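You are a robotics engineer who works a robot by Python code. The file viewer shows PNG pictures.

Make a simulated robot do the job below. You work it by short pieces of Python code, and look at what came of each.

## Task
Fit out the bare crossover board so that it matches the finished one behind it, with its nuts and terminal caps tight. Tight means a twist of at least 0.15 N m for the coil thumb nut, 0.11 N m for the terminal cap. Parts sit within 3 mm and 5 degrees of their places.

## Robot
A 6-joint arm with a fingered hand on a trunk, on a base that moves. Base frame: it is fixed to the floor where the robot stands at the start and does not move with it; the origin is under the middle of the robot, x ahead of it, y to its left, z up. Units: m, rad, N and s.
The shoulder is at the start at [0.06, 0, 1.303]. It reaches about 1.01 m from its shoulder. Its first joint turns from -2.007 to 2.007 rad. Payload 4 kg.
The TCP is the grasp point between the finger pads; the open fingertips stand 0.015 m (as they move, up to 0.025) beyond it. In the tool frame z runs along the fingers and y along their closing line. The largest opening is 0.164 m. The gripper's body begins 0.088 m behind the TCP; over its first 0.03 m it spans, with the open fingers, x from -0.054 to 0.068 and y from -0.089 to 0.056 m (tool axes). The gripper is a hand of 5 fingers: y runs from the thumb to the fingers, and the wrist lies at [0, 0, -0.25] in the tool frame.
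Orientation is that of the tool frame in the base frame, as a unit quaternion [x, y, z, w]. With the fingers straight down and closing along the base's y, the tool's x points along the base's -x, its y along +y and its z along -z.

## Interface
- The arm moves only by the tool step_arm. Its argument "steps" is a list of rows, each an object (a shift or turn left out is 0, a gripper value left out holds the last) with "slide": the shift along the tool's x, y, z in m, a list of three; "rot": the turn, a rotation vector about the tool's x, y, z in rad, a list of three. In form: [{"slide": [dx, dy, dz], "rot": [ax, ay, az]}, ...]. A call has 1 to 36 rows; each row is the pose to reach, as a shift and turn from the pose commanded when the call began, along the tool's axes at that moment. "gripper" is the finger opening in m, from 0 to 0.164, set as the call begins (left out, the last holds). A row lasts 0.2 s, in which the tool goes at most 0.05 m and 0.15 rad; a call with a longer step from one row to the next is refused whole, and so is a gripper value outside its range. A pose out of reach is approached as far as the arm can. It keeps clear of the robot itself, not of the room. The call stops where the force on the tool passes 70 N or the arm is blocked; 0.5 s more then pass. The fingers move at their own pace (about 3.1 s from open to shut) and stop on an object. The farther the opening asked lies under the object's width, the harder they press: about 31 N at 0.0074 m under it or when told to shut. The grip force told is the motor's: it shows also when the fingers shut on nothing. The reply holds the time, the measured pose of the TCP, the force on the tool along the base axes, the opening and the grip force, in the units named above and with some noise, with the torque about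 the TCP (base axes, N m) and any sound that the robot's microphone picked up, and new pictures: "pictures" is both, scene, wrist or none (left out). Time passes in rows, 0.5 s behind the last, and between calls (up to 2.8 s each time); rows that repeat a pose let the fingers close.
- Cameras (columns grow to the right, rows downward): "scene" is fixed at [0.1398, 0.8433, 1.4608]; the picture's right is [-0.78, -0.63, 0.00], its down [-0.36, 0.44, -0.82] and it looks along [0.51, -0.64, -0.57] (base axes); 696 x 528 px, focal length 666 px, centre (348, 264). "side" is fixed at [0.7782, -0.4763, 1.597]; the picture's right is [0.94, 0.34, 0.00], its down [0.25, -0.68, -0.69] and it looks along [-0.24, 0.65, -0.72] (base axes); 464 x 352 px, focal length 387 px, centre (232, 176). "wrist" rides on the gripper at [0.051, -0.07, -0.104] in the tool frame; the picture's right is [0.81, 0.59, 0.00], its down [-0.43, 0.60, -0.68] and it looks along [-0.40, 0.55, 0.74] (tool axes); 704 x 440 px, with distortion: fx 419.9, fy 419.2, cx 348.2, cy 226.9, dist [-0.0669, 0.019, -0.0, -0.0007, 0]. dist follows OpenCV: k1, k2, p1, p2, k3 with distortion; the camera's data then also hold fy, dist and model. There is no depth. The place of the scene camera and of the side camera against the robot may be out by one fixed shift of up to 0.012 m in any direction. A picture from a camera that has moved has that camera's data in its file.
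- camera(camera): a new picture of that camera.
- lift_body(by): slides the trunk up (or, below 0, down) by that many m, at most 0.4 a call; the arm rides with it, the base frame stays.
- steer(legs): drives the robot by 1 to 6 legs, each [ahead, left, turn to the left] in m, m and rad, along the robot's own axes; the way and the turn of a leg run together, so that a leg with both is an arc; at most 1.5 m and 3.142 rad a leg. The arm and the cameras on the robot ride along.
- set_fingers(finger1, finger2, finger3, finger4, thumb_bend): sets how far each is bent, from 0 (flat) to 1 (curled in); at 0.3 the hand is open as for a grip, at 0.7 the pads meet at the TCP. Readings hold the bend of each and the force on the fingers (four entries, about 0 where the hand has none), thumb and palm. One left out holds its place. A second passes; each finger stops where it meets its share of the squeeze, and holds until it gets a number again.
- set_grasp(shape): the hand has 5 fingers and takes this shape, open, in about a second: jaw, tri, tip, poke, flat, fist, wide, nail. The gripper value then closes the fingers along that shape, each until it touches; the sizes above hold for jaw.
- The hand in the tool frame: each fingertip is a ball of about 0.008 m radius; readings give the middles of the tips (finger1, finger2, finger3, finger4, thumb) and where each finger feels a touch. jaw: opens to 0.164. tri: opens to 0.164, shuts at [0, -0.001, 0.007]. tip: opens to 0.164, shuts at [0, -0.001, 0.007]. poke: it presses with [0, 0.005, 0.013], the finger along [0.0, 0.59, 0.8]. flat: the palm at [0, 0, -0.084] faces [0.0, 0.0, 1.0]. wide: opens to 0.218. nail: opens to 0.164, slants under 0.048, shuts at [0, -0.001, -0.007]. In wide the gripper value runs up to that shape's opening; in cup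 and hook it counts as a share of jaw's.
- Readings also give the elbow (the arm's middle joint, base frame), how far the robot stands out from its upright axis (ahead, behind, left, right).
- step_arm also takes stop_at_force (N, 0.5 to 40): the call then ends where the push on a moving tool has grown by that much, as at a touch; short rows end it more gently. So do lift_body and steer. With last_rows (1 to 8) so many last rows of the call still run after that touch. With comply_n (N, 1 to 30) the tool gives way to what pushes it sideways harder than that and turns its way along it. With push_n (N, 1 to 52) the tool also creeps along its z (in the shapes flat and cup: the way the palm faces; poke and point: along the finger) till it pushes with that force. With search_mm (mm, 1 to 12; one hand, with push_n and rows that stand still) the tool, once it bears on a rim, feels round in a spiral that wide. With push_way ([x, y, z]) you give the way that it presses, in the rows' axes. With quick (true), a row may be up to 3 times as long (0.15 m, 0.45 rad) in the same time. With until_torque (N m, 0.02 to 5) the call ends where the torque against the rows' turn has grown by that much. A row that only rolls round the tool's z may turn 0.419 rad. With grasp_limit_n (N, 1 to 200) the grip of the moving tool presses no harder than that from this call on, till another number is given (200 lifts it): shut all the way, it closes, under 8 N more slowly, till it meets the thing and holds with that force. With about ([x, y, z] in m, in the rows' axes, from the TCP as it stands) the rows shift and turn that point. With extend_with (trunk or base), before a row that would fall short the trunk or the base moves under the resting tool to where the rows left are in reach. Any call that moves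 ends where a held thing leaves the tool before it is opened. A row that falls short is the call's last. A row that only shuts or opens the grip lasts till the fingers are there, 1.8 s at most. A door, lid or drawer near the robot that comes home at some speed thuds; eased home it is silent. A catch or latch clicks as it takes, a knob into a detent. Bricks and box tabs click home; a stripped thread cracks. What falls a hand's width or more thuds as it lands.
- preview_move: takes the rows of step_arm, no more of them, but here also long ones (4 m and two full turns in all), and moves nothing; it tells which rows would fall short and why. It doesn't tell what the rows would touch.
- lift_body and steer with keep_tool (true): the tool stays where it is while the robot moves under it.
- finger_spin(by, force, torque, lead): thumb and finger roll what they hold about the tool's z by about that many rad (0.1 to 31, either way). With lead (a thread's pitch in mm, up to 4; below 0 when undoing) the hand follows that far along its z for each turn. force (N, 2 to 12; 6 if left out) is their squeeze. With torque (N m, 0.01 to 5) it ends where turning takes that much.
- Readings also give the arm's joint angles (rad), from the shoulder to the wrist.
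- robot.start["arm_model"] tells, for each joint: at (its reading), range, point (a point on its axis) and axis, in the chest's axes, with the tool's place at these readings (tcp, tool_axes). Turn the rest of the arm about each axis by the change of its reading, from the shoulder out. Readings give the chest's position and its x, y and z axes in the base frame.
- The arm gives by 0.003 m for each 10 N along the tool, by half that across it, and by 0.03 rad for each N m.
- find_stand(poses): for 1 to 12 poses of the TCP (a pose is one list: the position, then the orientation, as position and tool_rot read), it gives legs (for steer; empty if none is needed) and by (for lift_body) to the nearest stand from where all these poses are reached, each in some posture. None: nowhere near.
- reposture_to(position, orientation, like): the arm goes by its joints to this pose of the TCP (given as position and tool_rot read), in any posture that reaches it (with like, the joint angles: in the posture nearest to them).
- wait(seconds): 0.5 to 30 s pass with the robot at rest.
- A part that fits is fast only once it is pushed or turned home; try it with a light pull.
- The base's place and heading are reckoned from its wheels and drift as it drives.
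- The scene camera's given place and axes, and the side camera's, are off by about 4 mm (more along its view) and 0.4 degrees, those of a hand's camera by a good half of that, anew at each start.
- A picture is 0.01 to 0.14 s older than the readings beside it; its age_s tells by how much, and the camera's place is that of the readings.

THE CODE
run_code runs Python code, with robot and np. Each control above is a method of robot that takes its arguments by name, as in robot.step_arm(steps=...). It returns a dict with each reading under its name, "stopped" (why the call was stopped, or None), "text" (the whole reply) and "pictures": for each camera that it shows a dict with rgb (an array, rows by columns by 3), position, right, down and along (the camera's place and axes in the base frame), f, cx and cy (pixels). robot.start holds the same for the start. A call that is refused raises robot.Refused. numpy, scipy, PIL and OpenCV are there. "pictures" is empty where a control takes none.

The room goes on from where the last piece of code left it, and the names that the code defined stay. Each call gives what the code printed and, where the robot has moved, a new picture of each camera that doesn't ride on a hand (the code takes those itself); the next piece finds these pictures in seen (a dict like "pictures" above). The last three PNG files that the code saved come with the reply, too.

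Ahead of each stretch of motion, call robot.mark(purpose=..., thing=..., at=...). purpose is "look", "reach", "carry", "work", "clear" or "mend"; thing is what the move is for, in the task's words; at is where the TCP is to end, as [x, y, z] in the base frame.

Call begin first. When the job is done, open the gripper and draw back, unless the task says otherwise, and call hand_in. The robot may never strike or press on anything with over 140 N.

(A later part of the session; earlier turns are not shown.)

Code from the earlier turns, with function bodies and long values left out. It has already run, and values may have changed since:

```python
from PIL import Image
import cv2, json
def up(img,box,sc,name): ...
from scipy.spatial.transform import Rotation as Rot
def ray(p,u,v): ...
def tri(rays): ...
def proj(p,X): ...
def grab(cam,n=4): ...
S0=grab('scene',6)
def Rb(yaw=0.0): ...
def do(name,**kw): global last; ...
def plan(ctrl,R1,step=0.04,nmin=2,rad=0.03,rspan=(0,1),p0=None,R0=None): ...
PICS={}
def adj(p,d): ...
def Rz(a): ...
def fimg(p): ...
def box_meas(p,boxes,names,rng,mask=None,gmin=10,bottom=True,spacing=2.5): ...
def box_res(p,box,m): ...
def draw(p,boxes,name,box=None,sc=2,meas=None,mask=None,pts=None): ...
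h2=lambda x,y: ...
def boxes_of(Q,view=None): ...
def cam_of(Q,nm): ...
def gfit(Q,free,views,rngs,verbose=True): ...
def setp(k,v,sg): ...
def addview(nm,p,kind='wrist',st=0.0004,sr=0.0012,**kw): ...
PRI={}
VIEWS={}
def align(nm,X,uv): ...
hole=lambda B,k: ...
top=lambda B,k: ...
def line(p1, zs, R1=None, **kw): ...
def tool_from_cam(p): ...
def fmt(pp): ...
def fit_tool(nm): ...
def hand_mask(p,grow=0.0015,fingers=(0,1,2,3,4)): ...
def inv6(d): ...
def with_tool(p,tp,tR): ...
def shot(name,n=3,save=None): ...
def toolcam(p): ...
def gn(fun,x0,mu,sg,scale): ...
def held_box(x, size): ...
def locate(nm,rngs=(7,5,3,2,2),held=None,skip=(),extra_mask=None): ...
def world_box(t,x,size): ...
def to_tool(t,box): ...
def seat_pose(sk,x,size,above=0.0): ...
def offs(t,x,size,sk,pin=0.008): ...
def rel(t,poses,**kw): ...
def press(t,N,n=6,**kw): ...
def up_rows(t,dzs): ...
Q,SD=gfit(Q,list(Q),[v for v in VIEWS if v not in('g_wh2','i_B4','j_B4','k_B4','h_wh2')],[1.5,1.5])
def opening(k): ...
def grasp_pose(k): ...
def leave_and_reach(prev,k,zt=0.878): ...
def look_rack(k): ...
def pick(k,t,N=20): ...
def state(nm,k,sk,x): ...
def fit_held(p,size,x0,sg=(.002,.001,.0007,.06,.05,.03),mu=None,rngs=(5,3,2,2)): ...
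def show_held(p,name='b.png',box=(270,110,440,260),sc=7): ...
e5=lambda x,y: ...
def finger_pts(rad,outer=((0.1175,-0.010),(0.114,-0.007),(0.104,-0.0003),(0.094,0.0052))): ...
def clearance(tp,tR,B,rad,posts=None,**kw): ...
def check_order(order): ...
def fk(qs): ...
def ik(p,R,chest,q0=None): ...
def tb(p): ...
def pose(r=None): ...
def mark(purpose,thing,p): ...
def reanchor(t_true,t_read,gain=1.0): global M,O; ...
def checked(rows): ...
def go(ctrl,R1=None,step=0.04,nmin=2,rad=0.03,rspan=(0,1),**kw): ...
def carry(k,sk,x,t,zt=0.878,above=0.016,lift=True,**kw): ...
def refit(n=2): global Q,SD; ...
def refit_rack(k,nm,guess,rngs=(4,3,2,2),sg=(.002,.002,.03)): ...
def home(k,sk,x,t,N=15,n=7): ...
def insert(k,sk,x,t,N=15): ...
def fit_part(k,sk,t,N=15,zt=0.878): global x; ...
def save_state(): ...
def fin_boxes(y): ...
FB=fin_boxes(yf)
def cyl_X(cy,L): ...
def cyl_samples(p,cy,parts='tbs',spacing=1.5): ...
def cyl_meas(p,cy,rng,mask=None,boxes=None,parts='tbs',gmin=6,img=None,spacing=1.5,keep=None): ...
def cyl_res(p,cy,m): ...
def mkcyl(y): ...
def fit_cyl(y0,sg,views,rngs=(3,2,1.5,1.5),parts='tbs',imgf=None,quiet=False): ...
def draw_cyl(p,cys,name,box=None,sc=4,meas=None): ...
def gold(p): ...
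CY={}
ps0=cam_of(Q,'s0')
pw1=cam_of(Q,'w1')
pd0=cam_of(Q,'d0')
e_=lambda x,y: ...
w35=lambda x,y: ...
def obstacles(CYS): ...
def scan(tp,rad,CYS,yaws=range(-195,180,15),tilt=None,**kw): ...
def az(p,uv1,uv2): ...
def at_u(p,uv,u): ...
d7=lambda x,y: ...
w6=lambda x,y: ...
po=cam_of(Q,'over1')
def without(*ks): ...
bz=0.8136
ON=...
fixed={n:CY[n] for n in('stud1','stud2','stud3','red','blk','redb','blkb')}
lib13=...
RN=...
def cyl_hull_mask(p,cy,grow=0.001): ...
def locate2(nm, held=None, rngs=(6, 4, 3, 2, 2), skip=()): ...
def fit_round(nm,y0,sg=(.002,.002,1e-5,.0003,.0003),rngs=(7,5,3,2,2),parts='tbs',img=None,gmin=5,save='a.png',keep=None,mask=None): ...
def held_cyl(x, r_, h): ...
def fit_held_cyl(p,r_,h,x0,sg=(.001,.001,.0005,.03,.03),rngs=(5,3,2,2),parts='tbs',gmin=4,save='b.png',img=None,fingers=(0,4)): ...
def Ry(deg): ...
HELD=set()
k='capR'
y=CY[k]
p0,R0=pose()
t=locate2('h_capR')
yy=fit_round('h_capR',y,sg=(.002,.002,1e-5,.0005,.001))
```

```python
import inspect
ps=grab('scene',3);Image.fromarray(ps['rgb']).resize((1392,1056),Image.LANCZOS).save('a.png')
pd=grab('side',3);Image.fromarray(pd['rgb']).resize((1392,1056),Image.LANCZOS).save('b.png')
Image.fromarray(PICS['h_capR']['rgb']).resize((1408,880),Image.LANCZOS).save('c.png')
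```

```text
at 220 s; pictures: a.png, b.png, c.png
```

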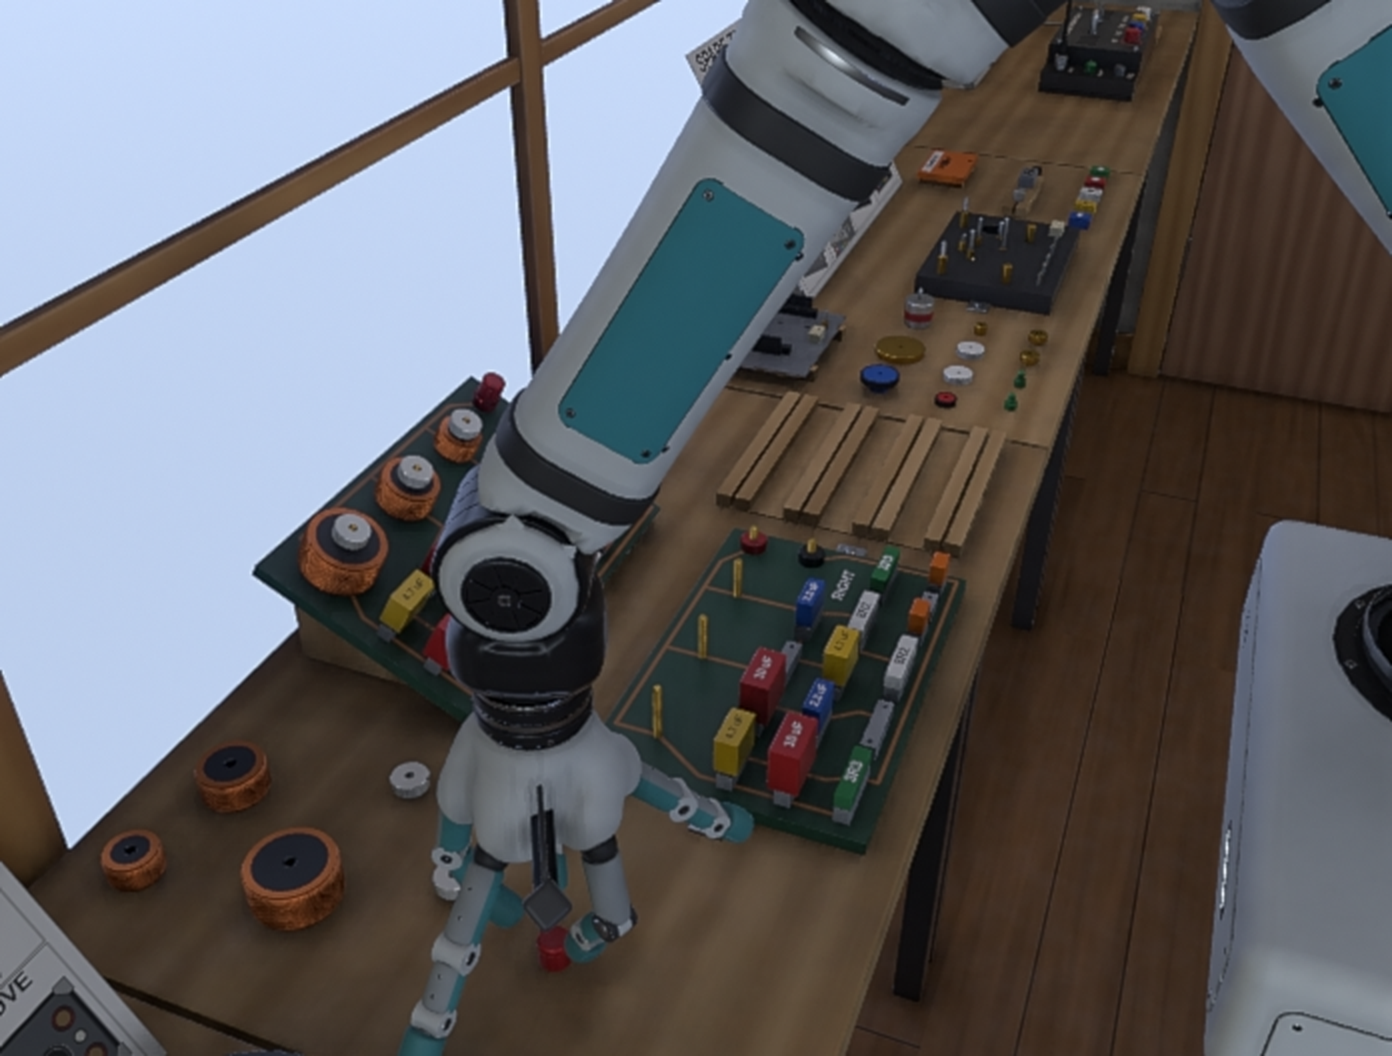

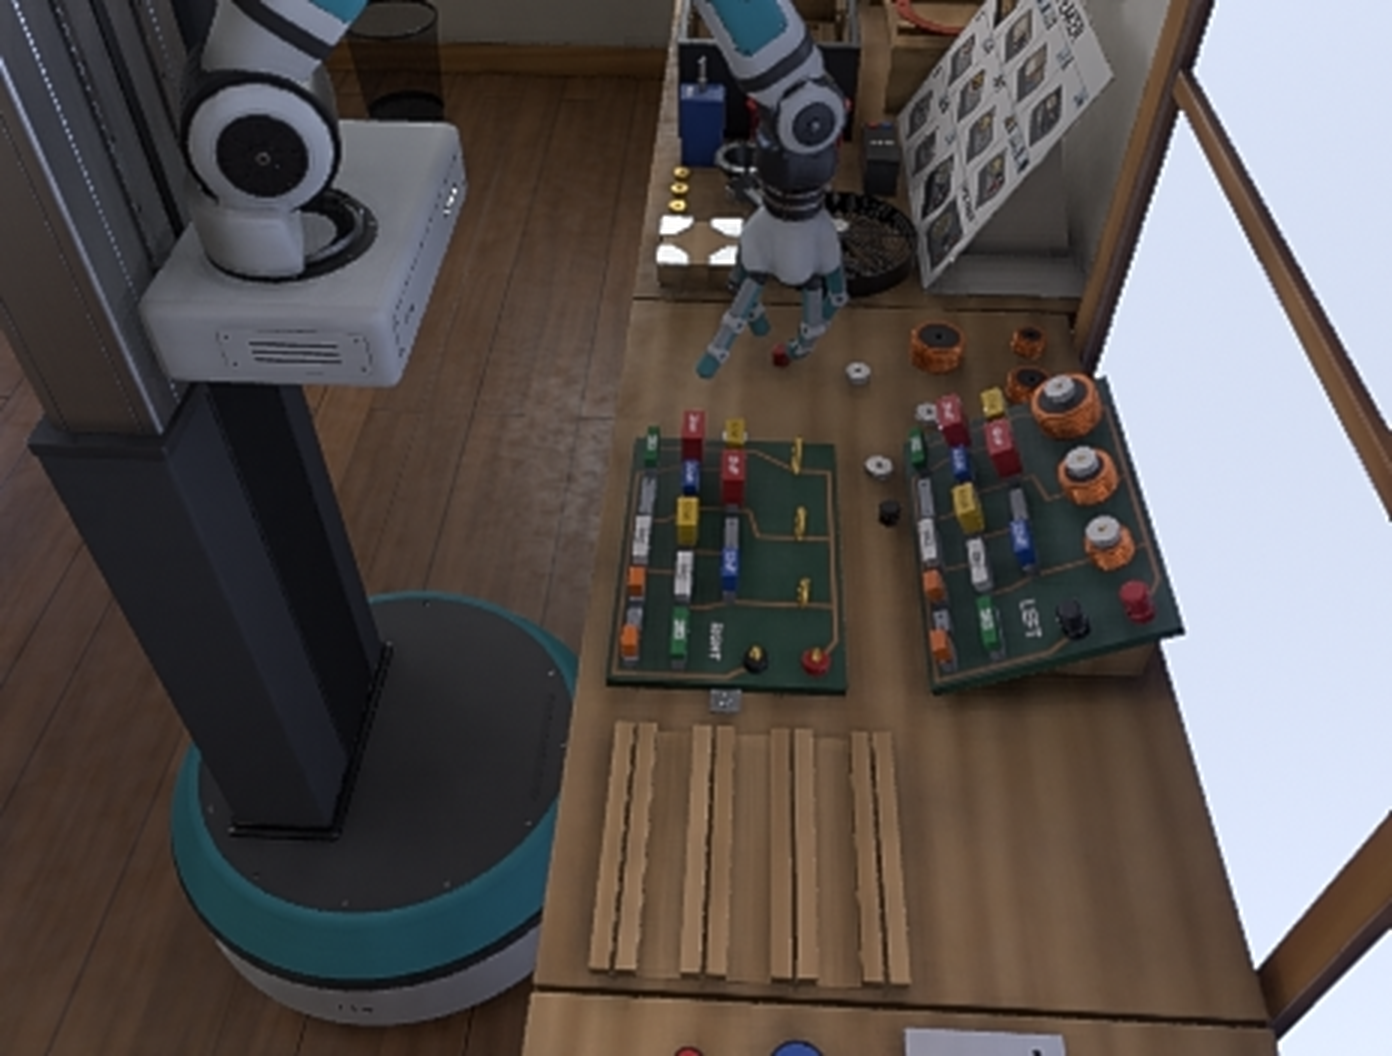

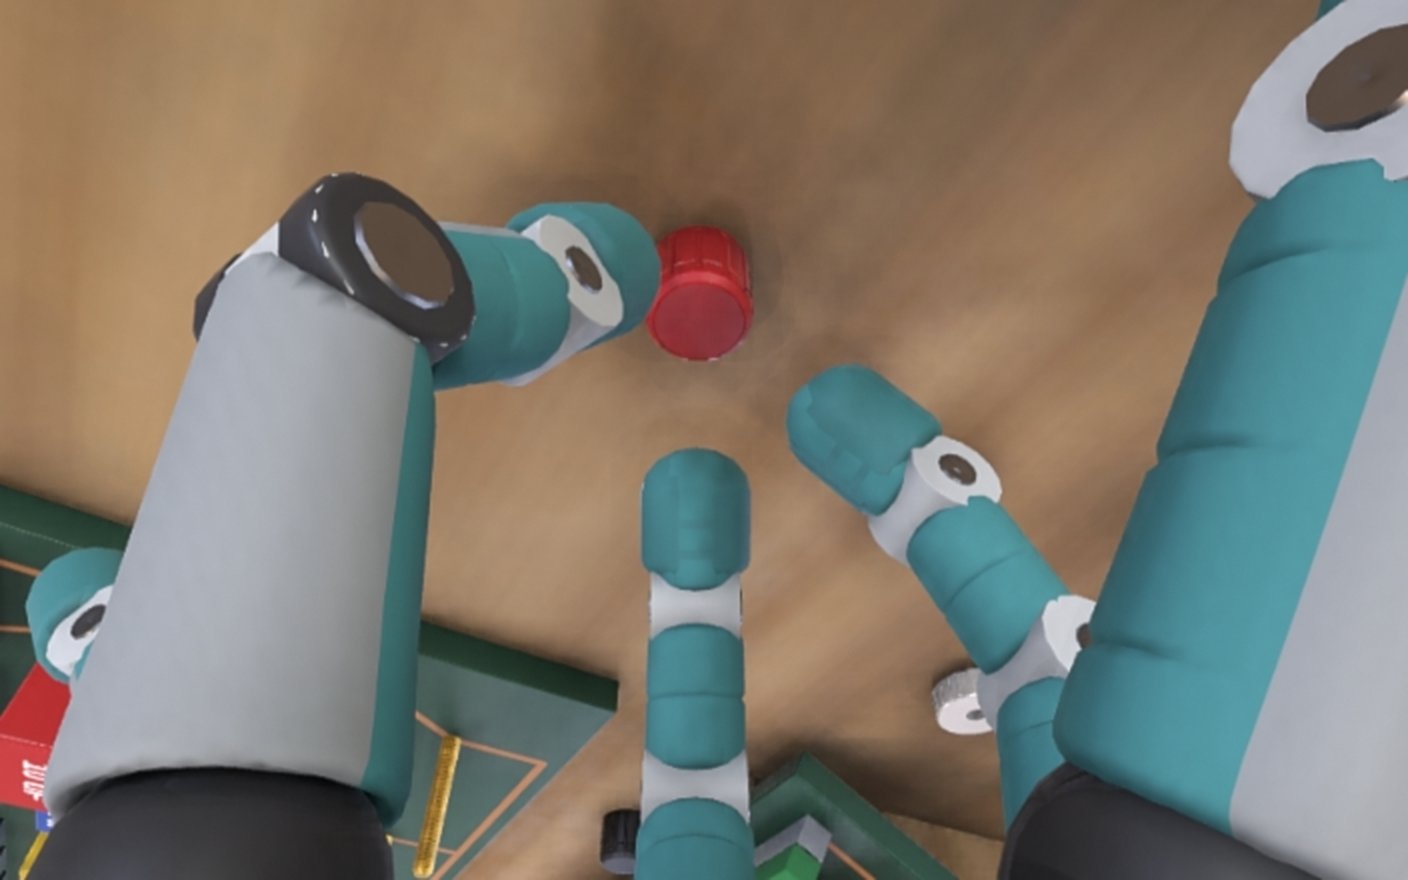

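```python
CY['capR']=np.array(yy);print(yy,t[0])
Rg=t[1]@Rot.from_rotvec([0,0,0]).as_matrix();Rg=Ry(-24.5)
pg=np.array([yy[0],yy[1],0.8205])
mark('reach',RN['capR'],pg)
dz=t[0][2]-pg[2]
r=rel(t,[(np.array([t[0][0]+(pg[0]-t[0][0])*min(1,f_*2.5),t[0][1]+(pg[1]-t[0][1])*min(1,f_*2.5),t[0][2]-dz*f_]),Rg) for f_ in [0.12,0.35,0.6,0.8,0.93,1.0]],stop_at_force=4)
if not r['stopped']:
    r=do('step_arm',steps=[{'slide':[0,0,0]}],gripper=0.0,grasp_limit_n=10);print(r['bend'],r['fingertips'])
    HELD.add('capR')
    p=shot('g_capR',save='a.png')
    x=fit_held_cyl(p,0.0095,0.0167,[0,0,0.8205-0.8113,0,0])
```

```text
[0.6464 0.321  0.803  0.0095 0.8197] [0.6479 0.3189 0.8439]
t 222.0 p [0.6475 0.3211 0.8197] rot [  0.02   0.16 -24.88] F [ 0.2 -0.1  1.4] M [ 0.   -0.02  0.01] w 0.0317 gf 0.0 ff [0.0, 0.0, 0.1, 0.0, 0.0, 0.1] stop None
   > joints allow a turn about the tool's z of: [2.269, -3.665]
t 223.5 p [0.6475 0.3211 0.8197] rot [ -0.07   0.09 -24.88] F [-1.3 -0.7  0.1] M [ 0.04 -0.02  0.01] w 0.015 gf 10.6 ff [0.0, 5.3, 5.8, 0.0, 8.6, 0.0] stop None
   > mean force: [0.14, 0.05, 0.19]
   > touch: [-, [0.0065, 0.0088, 0.0059], [-0.006, 0.0093, 0.0062], -, [0.0005, -0.0086, 0.0058]]
   > joints allow a turn about the tool's z of: [2.269, -3.665]
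[0.14, 0.66, 0.66, 0.15, 0.67] [[0.1039, -0.0341, -0.0042], [0.0102, 0.0128, 0.0062], [-0.0103, 0.0129, 0.006], [-0.1024, -0.0329, -0.0019], [-0.0002, -0.0134, 0.007]]
held [ 0.83 -0.09  8.05] [-0.86  1.33] sd [0.18 0.29 0.37] [0.86 0.5 ] 125 0.28
at 224 s; pictures: scene, side, a.png, b.png
```

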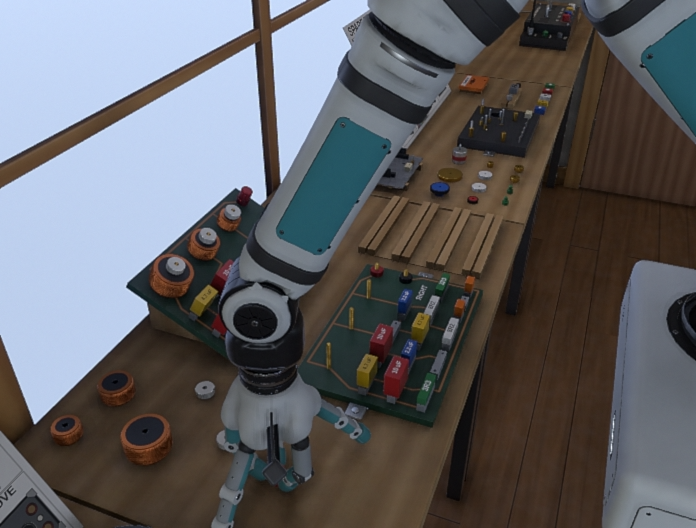

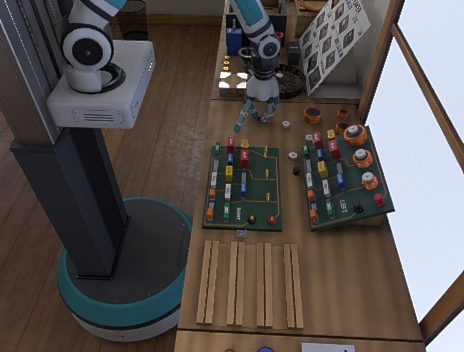

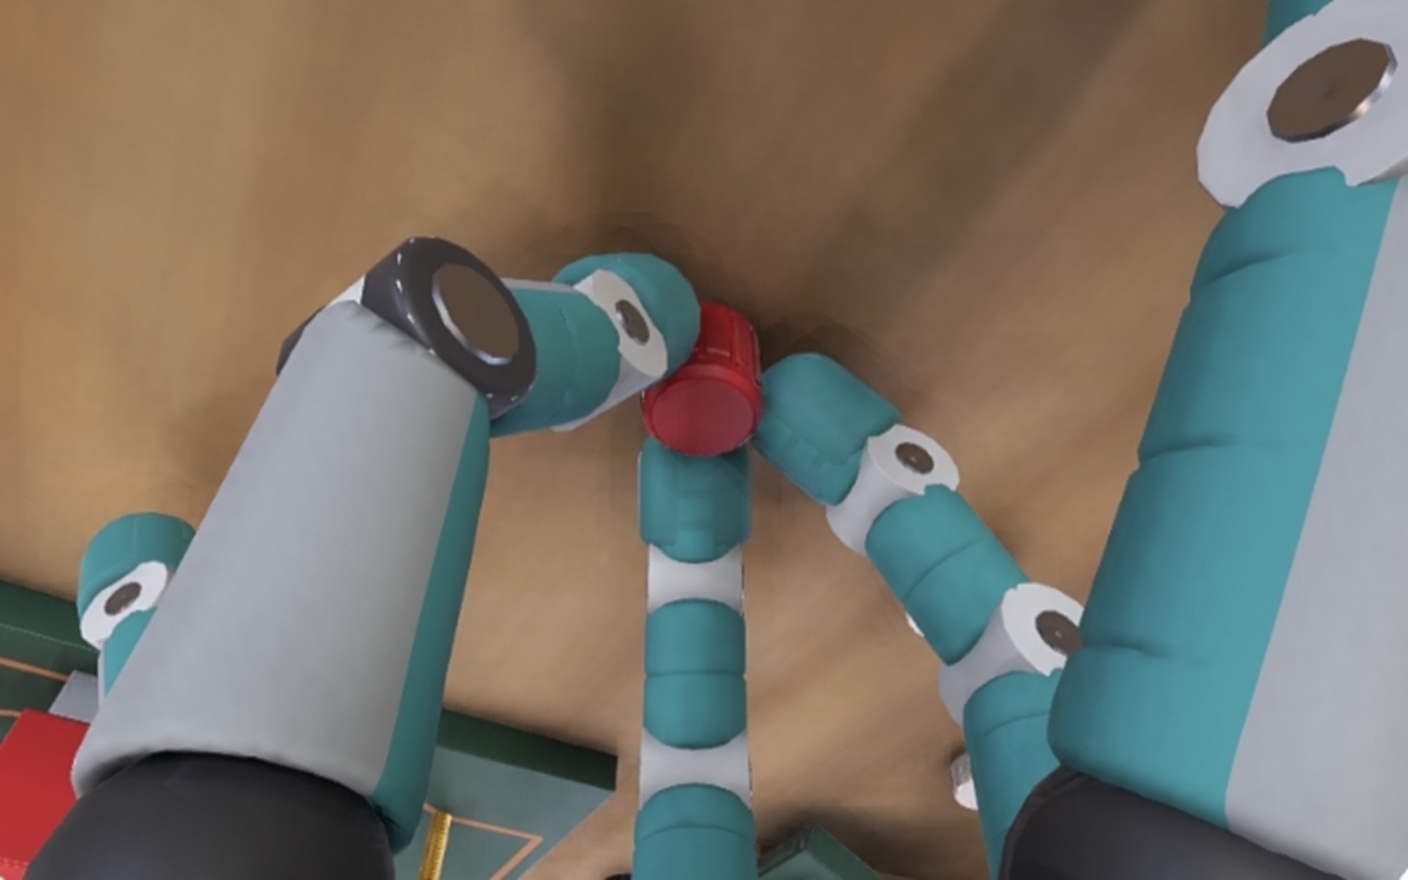

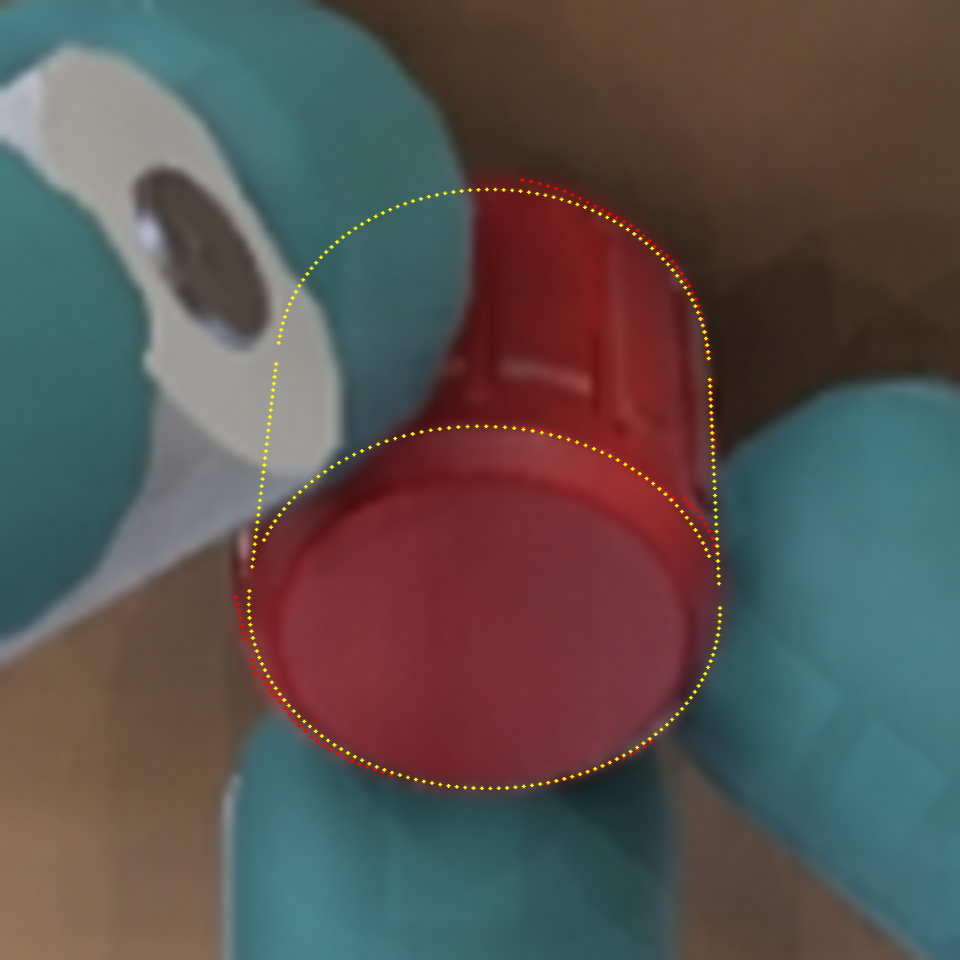

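```python
p=PICS['g_capR'];t=locate2('g_capR',held=held_cyl(x,0.0095,0.0167))
pc=toolcam(p);mask=hand_mask(pc,grow=0.0015,fingers=(0,4))
def red(p):
    f=fimg(p);return np.stack([np.clip(f[...,0]-f[...,1]*1.3,0,None)*1.5,f[...,0],0*f[...,0]],-1)
zb=t[0][2]-0.803
def capparts(z):  # x,y,zbottom(tool),r,h,rtop,bev
    Rc=Rb().T
    return (np.array([z[0],z[1],z[2]]),Rc,z[3],z[4]-z[6]),(np.array([z[0],z[1],z[2]]),Rc,z[5],z[4])
z=np.array([0.0005,0.001,zb,0.010,0.018,0.0080,0.002]);mu=z.copy()
for rng in (4,3,2,1.5):
    c1,c2=capparts(z)
    m1=cyl_meas(pc,c1,rng,mask,None,'bs',4,None,1.0);m2=cyl_meas(pc,c2,rng*0.6,mask,None,'n',3,None,1.0);m3=cyl_meas(pc,c2,rng*0.5,mask,None,'f',3,None,1.0,keep=lambda X,K:np.abs((X-c2[0])@pc['right'])<0.004)
    z,sd,res=gn(lambda y:np.r_[cyl_res(pc,capparts(y)[0],m1),cyl_res(pc,capparts(y)[1],m2),cyl_res(pc,capparts(y)[1],m3)],z,mu,np.array([.001,.001,.0003,.0003,.001,.0005,.0003]),0.35*rng)
print(np.round(z*1000,2),np.round(sd*1000,2),np.median(np.abs(res)))
uv=proj(pc,[[0,0,0.008]])[0];hw=60
c1,c2=capparts(z)
pts=np.concatenate([cyl_X(c1,cyl_samples(pc,c1,'tbs',1.0)[0]),cyl_X(c2,cyl_samples(pc,c2,'t',1.0)[0])])
draw(pc,{},'b.png',box=(uv[0]-hw,uv[1]-hw,uv[0]+hw,uv[1]+hw),sc=8,pts=pts,meas={'a':m1,'b':m2,'c':m3})
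```

```text
tool [0.6478 0.3218 0.8206] yaw -24.9 z axis [-0.09  0.08] vs read [0. 0. 0.] no landmarks
[ 0.16  0.33 17.61 10.01 18.52  8.38  2.  ] [0.26 0.24 0.29 0.2  0.32 0.12 0.3 ] 0.13273018180714793
at 224 s; pictures: b.png
```

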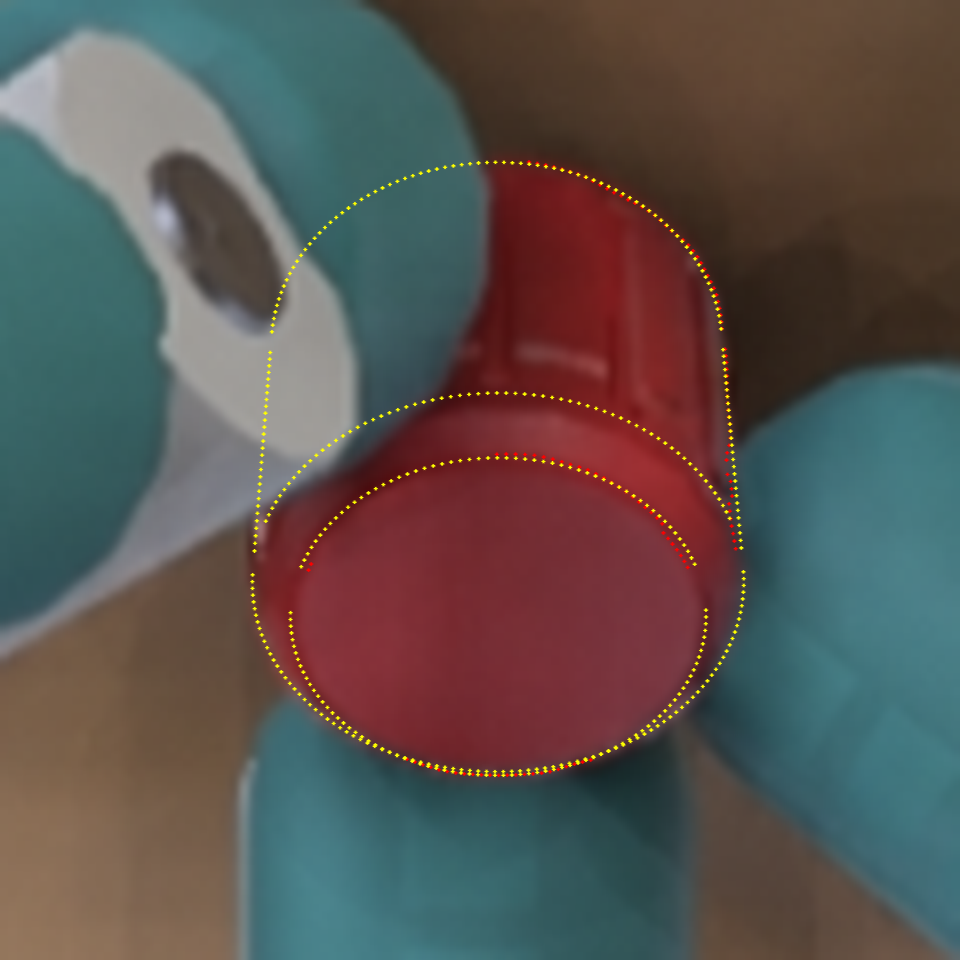

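```python
def fit_cap(p,z0,sg=(.0008,.0008,.0004,.02,.02),save='b.png',gm=3):
    # z: x,y,z of the middle (tool), tilts
    pc=toolcam(p);mask=hand_mask(pc,grow=0.0015,fingers=(0,4));z=np.array(z0,float);mu=z.copy()
    def parts(y):
        c_,R,_,_=held_cyl(y,0.01,0.0183);return (c_,R,0.0100,0.0163),(c_,R,0.0083,0.0183)
    for rng in (4,3,2,1.5):
        c1,c2=parts(z)
        ms=[(0,cyl_meas(pc,c1,rng,mask,None,'bs',gm+1,None,1.0)),(1,cyl_meas(pc,c2,rng*0.6,mask,None,'n',gm,None,1.0)),(1,cyl_meas(pc,c2,rng*0.6,mask,None,'f',gm,None,1.0,keep=lambda X,K:np.abs((X-c2[0])@pc['right'])<0.004))]
        ms=[m for m in ms if m[1] is not None]
        z,sd,res=gn(lambda y:np.concatenate([cyl_res(pc,parts(y)[i],m) for i,m in ms]),z,mu,np.array(sg),0.35*rng)
    print('cap',np.round(z[:3]*1000,2),np.round(np.degrees(z[3:]),2),'sd',np.round(sd[:3]*1000,2),len(res),round(np.median(np.abs(res)),2))
    if save:
        uv=proj(pc,[z[:3]])[0];hw=70;c1,c2=parts(z)
        pts=np.concatenate([cyl_X(c1,cyl_samples(pc,c1,'bs',1.5)[0]),cyl_X(c2,cyl_samples(pc,c2,'t',1.5)[0])])
        draw(pc,{},save,box=(uv[0]-hw,uv[1]-hw-15,uv[0]+hw,uv[1]+hw-15),sc=6,pts=pts,meas={i:m[1] for i,m in enumerate(ms)})
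    return z
x=fit_cap(p,[0.0002,0.0005,0.0176-0.00915,0,0],save=None)
Rt=Ry(-35);tgt=np.array([0.6734,-0.1005,0.8335+0.019+0.0176])-Rt@np.r_[x[:2],0]
mark('carry',RN['capR'],[tgt[0],tgt[1],0.850])
p0,R0=t
rows=checked(plan([[p0[0],p0[1],0.895],[tgt[0],tgt[1],0.895],tgt],Rt,step=0.04,rad=0.035,rspan=(0.15,0.9),p0=p0,R0=R0));print(len(rows))
r=do('step_arm',steps=rows);print(r['bend'])
p=shot('s_capR',save='a.png');x=fit_cap(p,x);t=locate2('s_capR',held=held_cyl(x,0.01,0.0183))
```

```text
cap [0.12 0.3  8.24] [-0.74  0.66] sd [0.15 0.27 0.34] 119 0.19
18
t 228.2 p [ 0.6725 -0.1008  0.8698] rot [  0.03   0.16 -34.65] F [-0.1  0.1 -0.7] M [ 0.    0.   -0.02] w 0.0152 gf 9.9 ff [0.0, 6.5, 5.7, 0.0, 9.0, 0.1] stop None
   > touch: [-, [0.007, 0.0087, 0.0048], [-0.0053, 0.0085, 0.0059], -, [0.0008, -0.0095, 0.0055]]
   > joints allow a turn about the tool's z of: [2.793, -2.967]
[0.27, 0.66, 0.66, 0.27, 0.67]
cap [0.5  0.34 7.96] [-1.1   1.33] sd [0.14 0.27 0.34] 114 0.22
tool [ 0.6717 -0.1014  0.8695] yaw -34.7 z axis [-0.17  0.13] vs read [-0.94 -0.86 -0.81] n 171 res 0.32
at 228 s; pictures: scene, side, a.png, b.png
```

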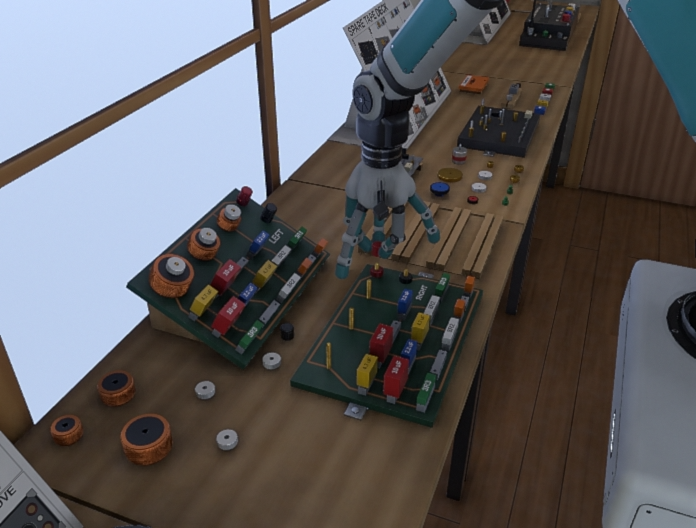

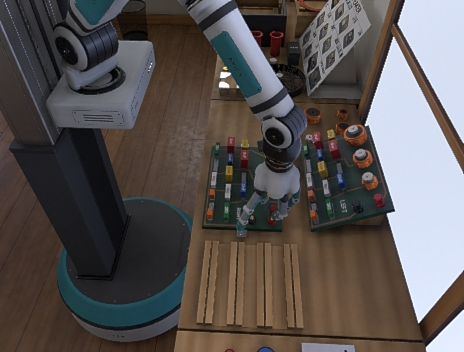

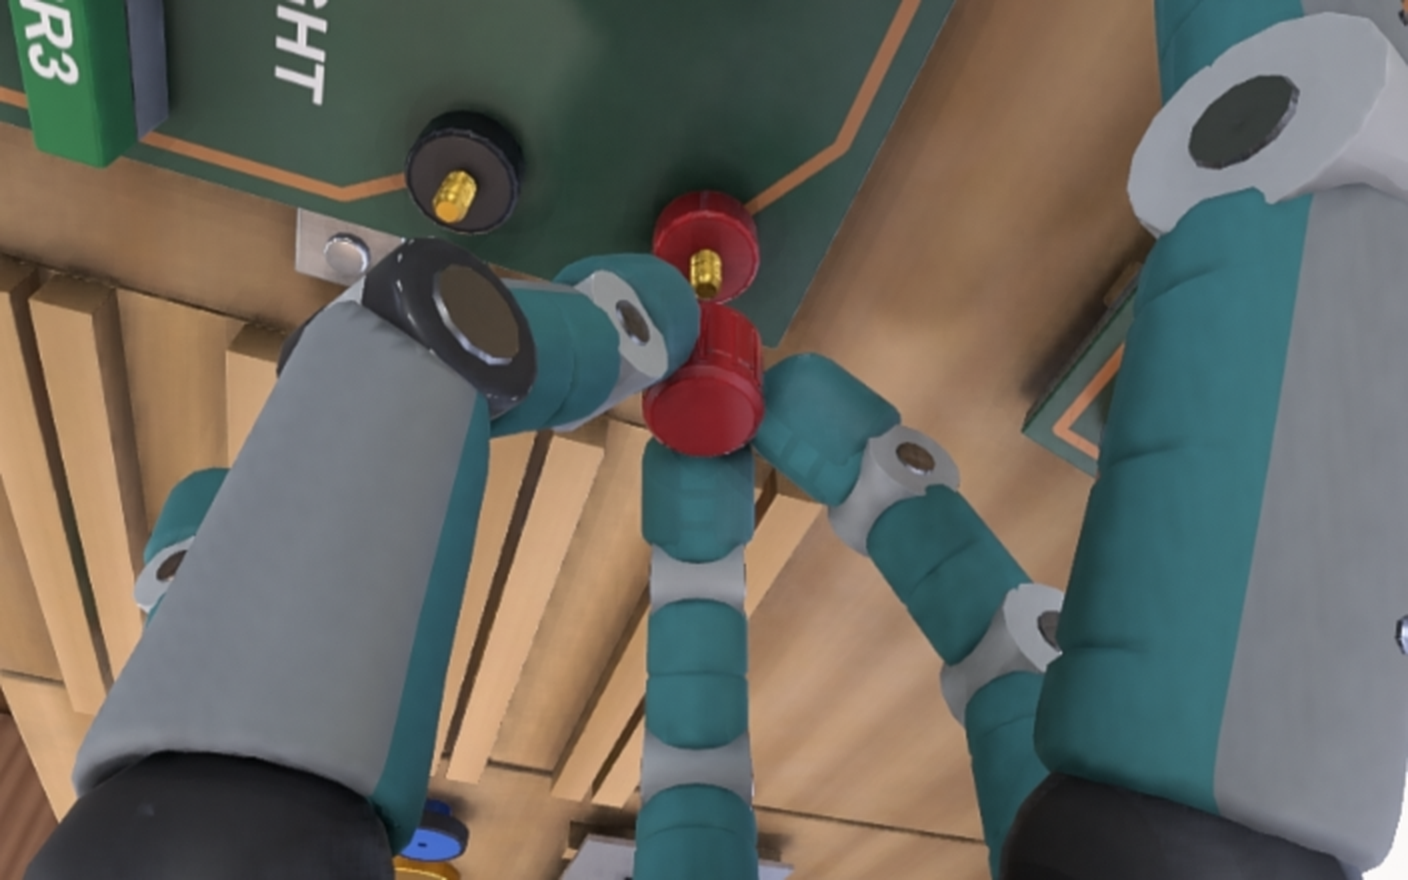

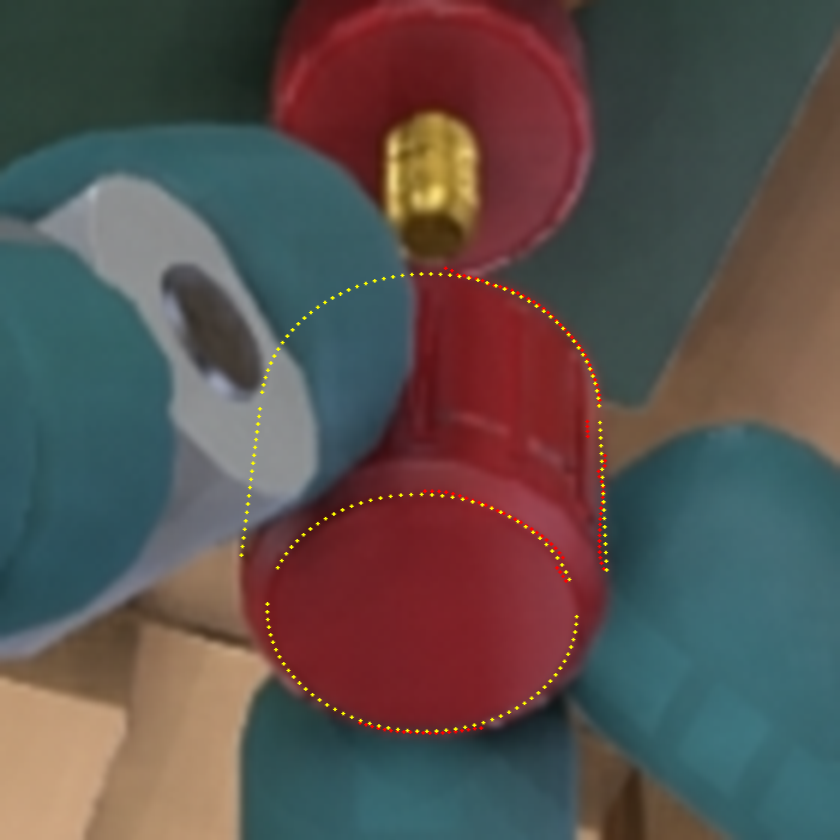

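```python
yr=fit_round('s_capR',CY['redb'],sg=(.002,.002,1e-5,.0003,.0004),rngs=(4,3,2,2),parts='fbs',save='a.png')
yk=fit_round('s_capR',CY['blkb'],sg=(.002,.002,1e-5,.0003,.0004),rngs=(4,3,2,2),parts='fbs',save='b.png')
pp=PICS['s_capR'];pc=pp['pc']
ys=fit_round('s_capR',[yr[0],yr[1],yr[4],0.003,0.832],sg=(.001,.001,1e-5,.0003,.001),rngs=(3,2,2),parts='fbs',img=gold(pp),save=None)
ysk=fit_round('s_capR',[yk[0],yk[1],yk[4],0.003,0.832],sg=(.001,.001,1e-5,.0003,.001),rngs=(3,2,2),parts='fbs',img=gold(pp),save=None)
up(pp['rgb'],(190,40,400,170),6,'c.png')
c_,R,_,_=held_cyl(x,0.01,0.0183);print('cap bottom',t[0]+t[1]@c_)
```

```text
round [ 0.6724 -0.1001  0.8126  0.0109  0.8218] moved [-1.   0.2 -0.   0.2  0.1] 102 0.07
round [ 0.6224 -0.0994  0.813   0.0105  0.8222] moved [-0.5  0.3 -0.  -0.2 -0. ] 122 0.2
round [ 0.6725 -0.1006  0.8218  0.0033  0.8318] moved [ 0.1 -0.5  0.   0.3 -0.2] 40 0.17
round [ 0.6225 -0.1002  0.8222  0.0031  0.8316] moved [ 0.1 -0.8  0.   0.1 -0.4] 49 0.19
cap bottom [ 0.6725 -0.1011  0.8524]
at 228 s; pictures: a.png, b.png, c.png
```

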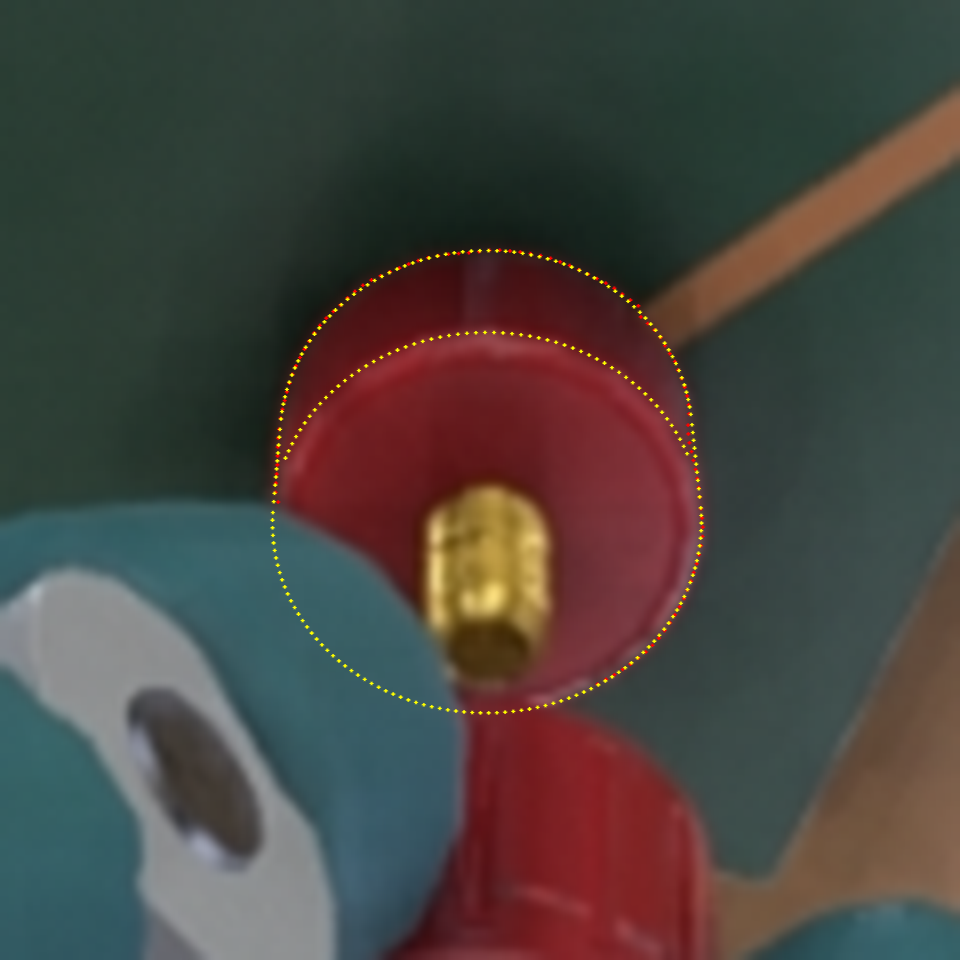

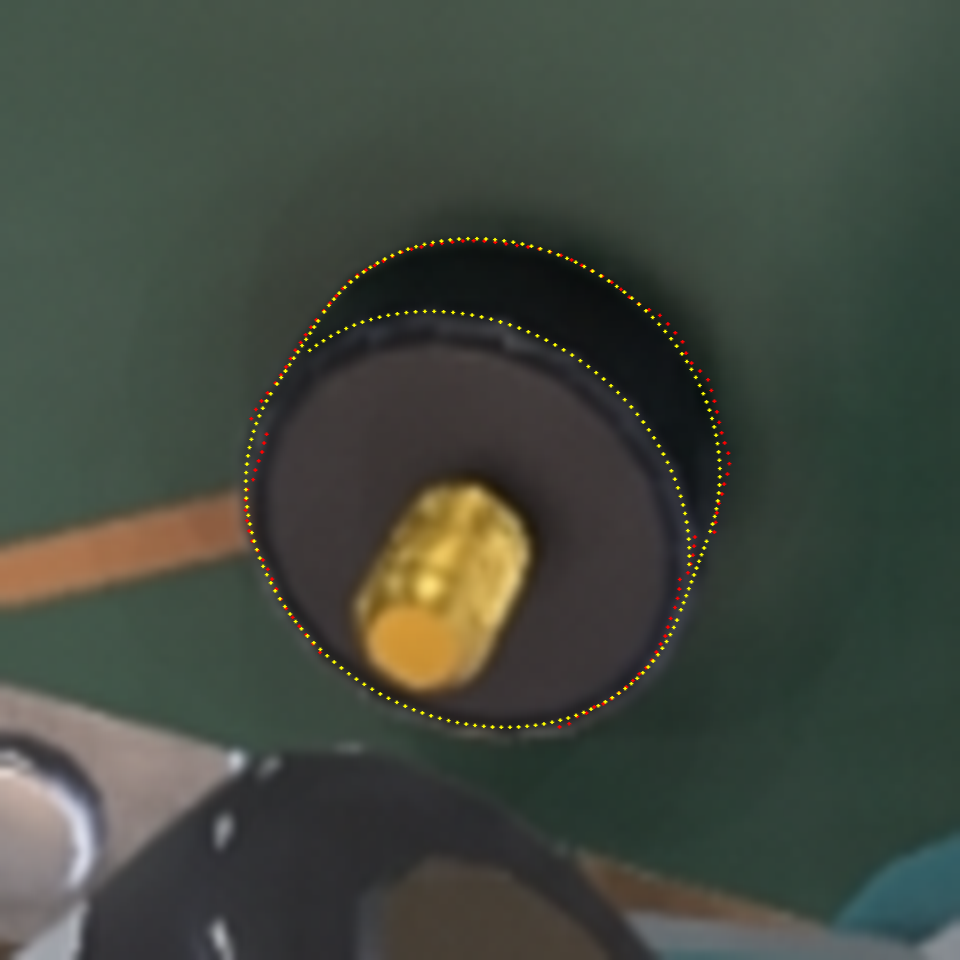

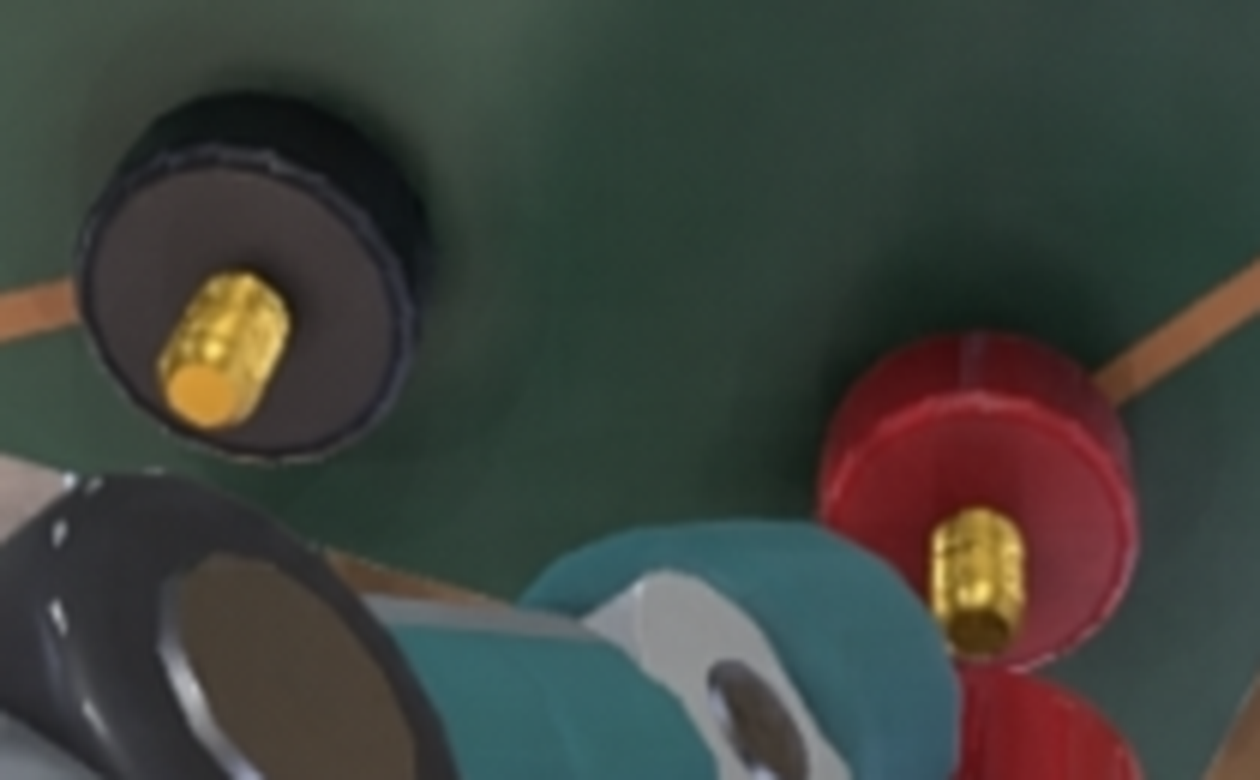

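```python
def bottom(t,x,h): 
    c_,R,_,_=held_cyl(x,0.01,h);return t[0]+t[1]@c_
SXY=np.array([0.6725,-0.1003]);b=bottom(t,x,0.0183);pt=t[0]+np.r_[SXY-b[:2],-b[2]]   # TCP for cap bottom at z=0
Rt=Ry(-34.7)
r=rel(t,[(pt+[0,0,z_],Rt) for z_ in (0.850,0.845,0.840,0.836,0.834,0.832,0.830,0.828,0.826,0.824,0.822)],stop_at_force=3)
p=shot('i',save='a.png');x1=fit_cap(p,x);t=locate2('i',held=held_cyl(x1,0.01,0.0183));print(bottom(t,x1,0.0183))
```

```text
t 230.9 p [ 0.6725 -0.1002  0.8426] rot [  0.02  -0.42 -34.65] F [-1.9 -0.7  0.7] M [-0.03  0.02 -0.03] w 0.0158 gf 10.0 ff [0.1, 5.8, 6.2, 0.0, 9.5, 0.0] stop stopped in row 11: the force on the tool changed by as much as was asked; the commanded pose now lies on the row's line, as far along as the tool got
   > touch: [-, [0.0056, 0.0085, 0.0052], [-0.0058, 0.0092, 0.0059], -, [0.0008, -0.0087, 0.006]]
   > joints allow a turn about the tool's z of: [2.793, -2.967]
   > stopped in row 11: the force on the tool changed by as much as was asked; the commanded pose now lies on the row's line, as far along as the tool got
cap [-0.17  0.57  7.57] [-1.41  0.07] sd [0.15 0.27 0.34] 122 0.21
tool [ 0.6721 -0.1002  0.8434] yaw -34.7 z axis [ 0.34 -0.19] vs read [-0.78 -0.13  0.1 ] n 140 res 0.15
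[ 0.6727 -0.1008  0.8266]
at 231 s; pictures: scene, side, a.png, b.png
```

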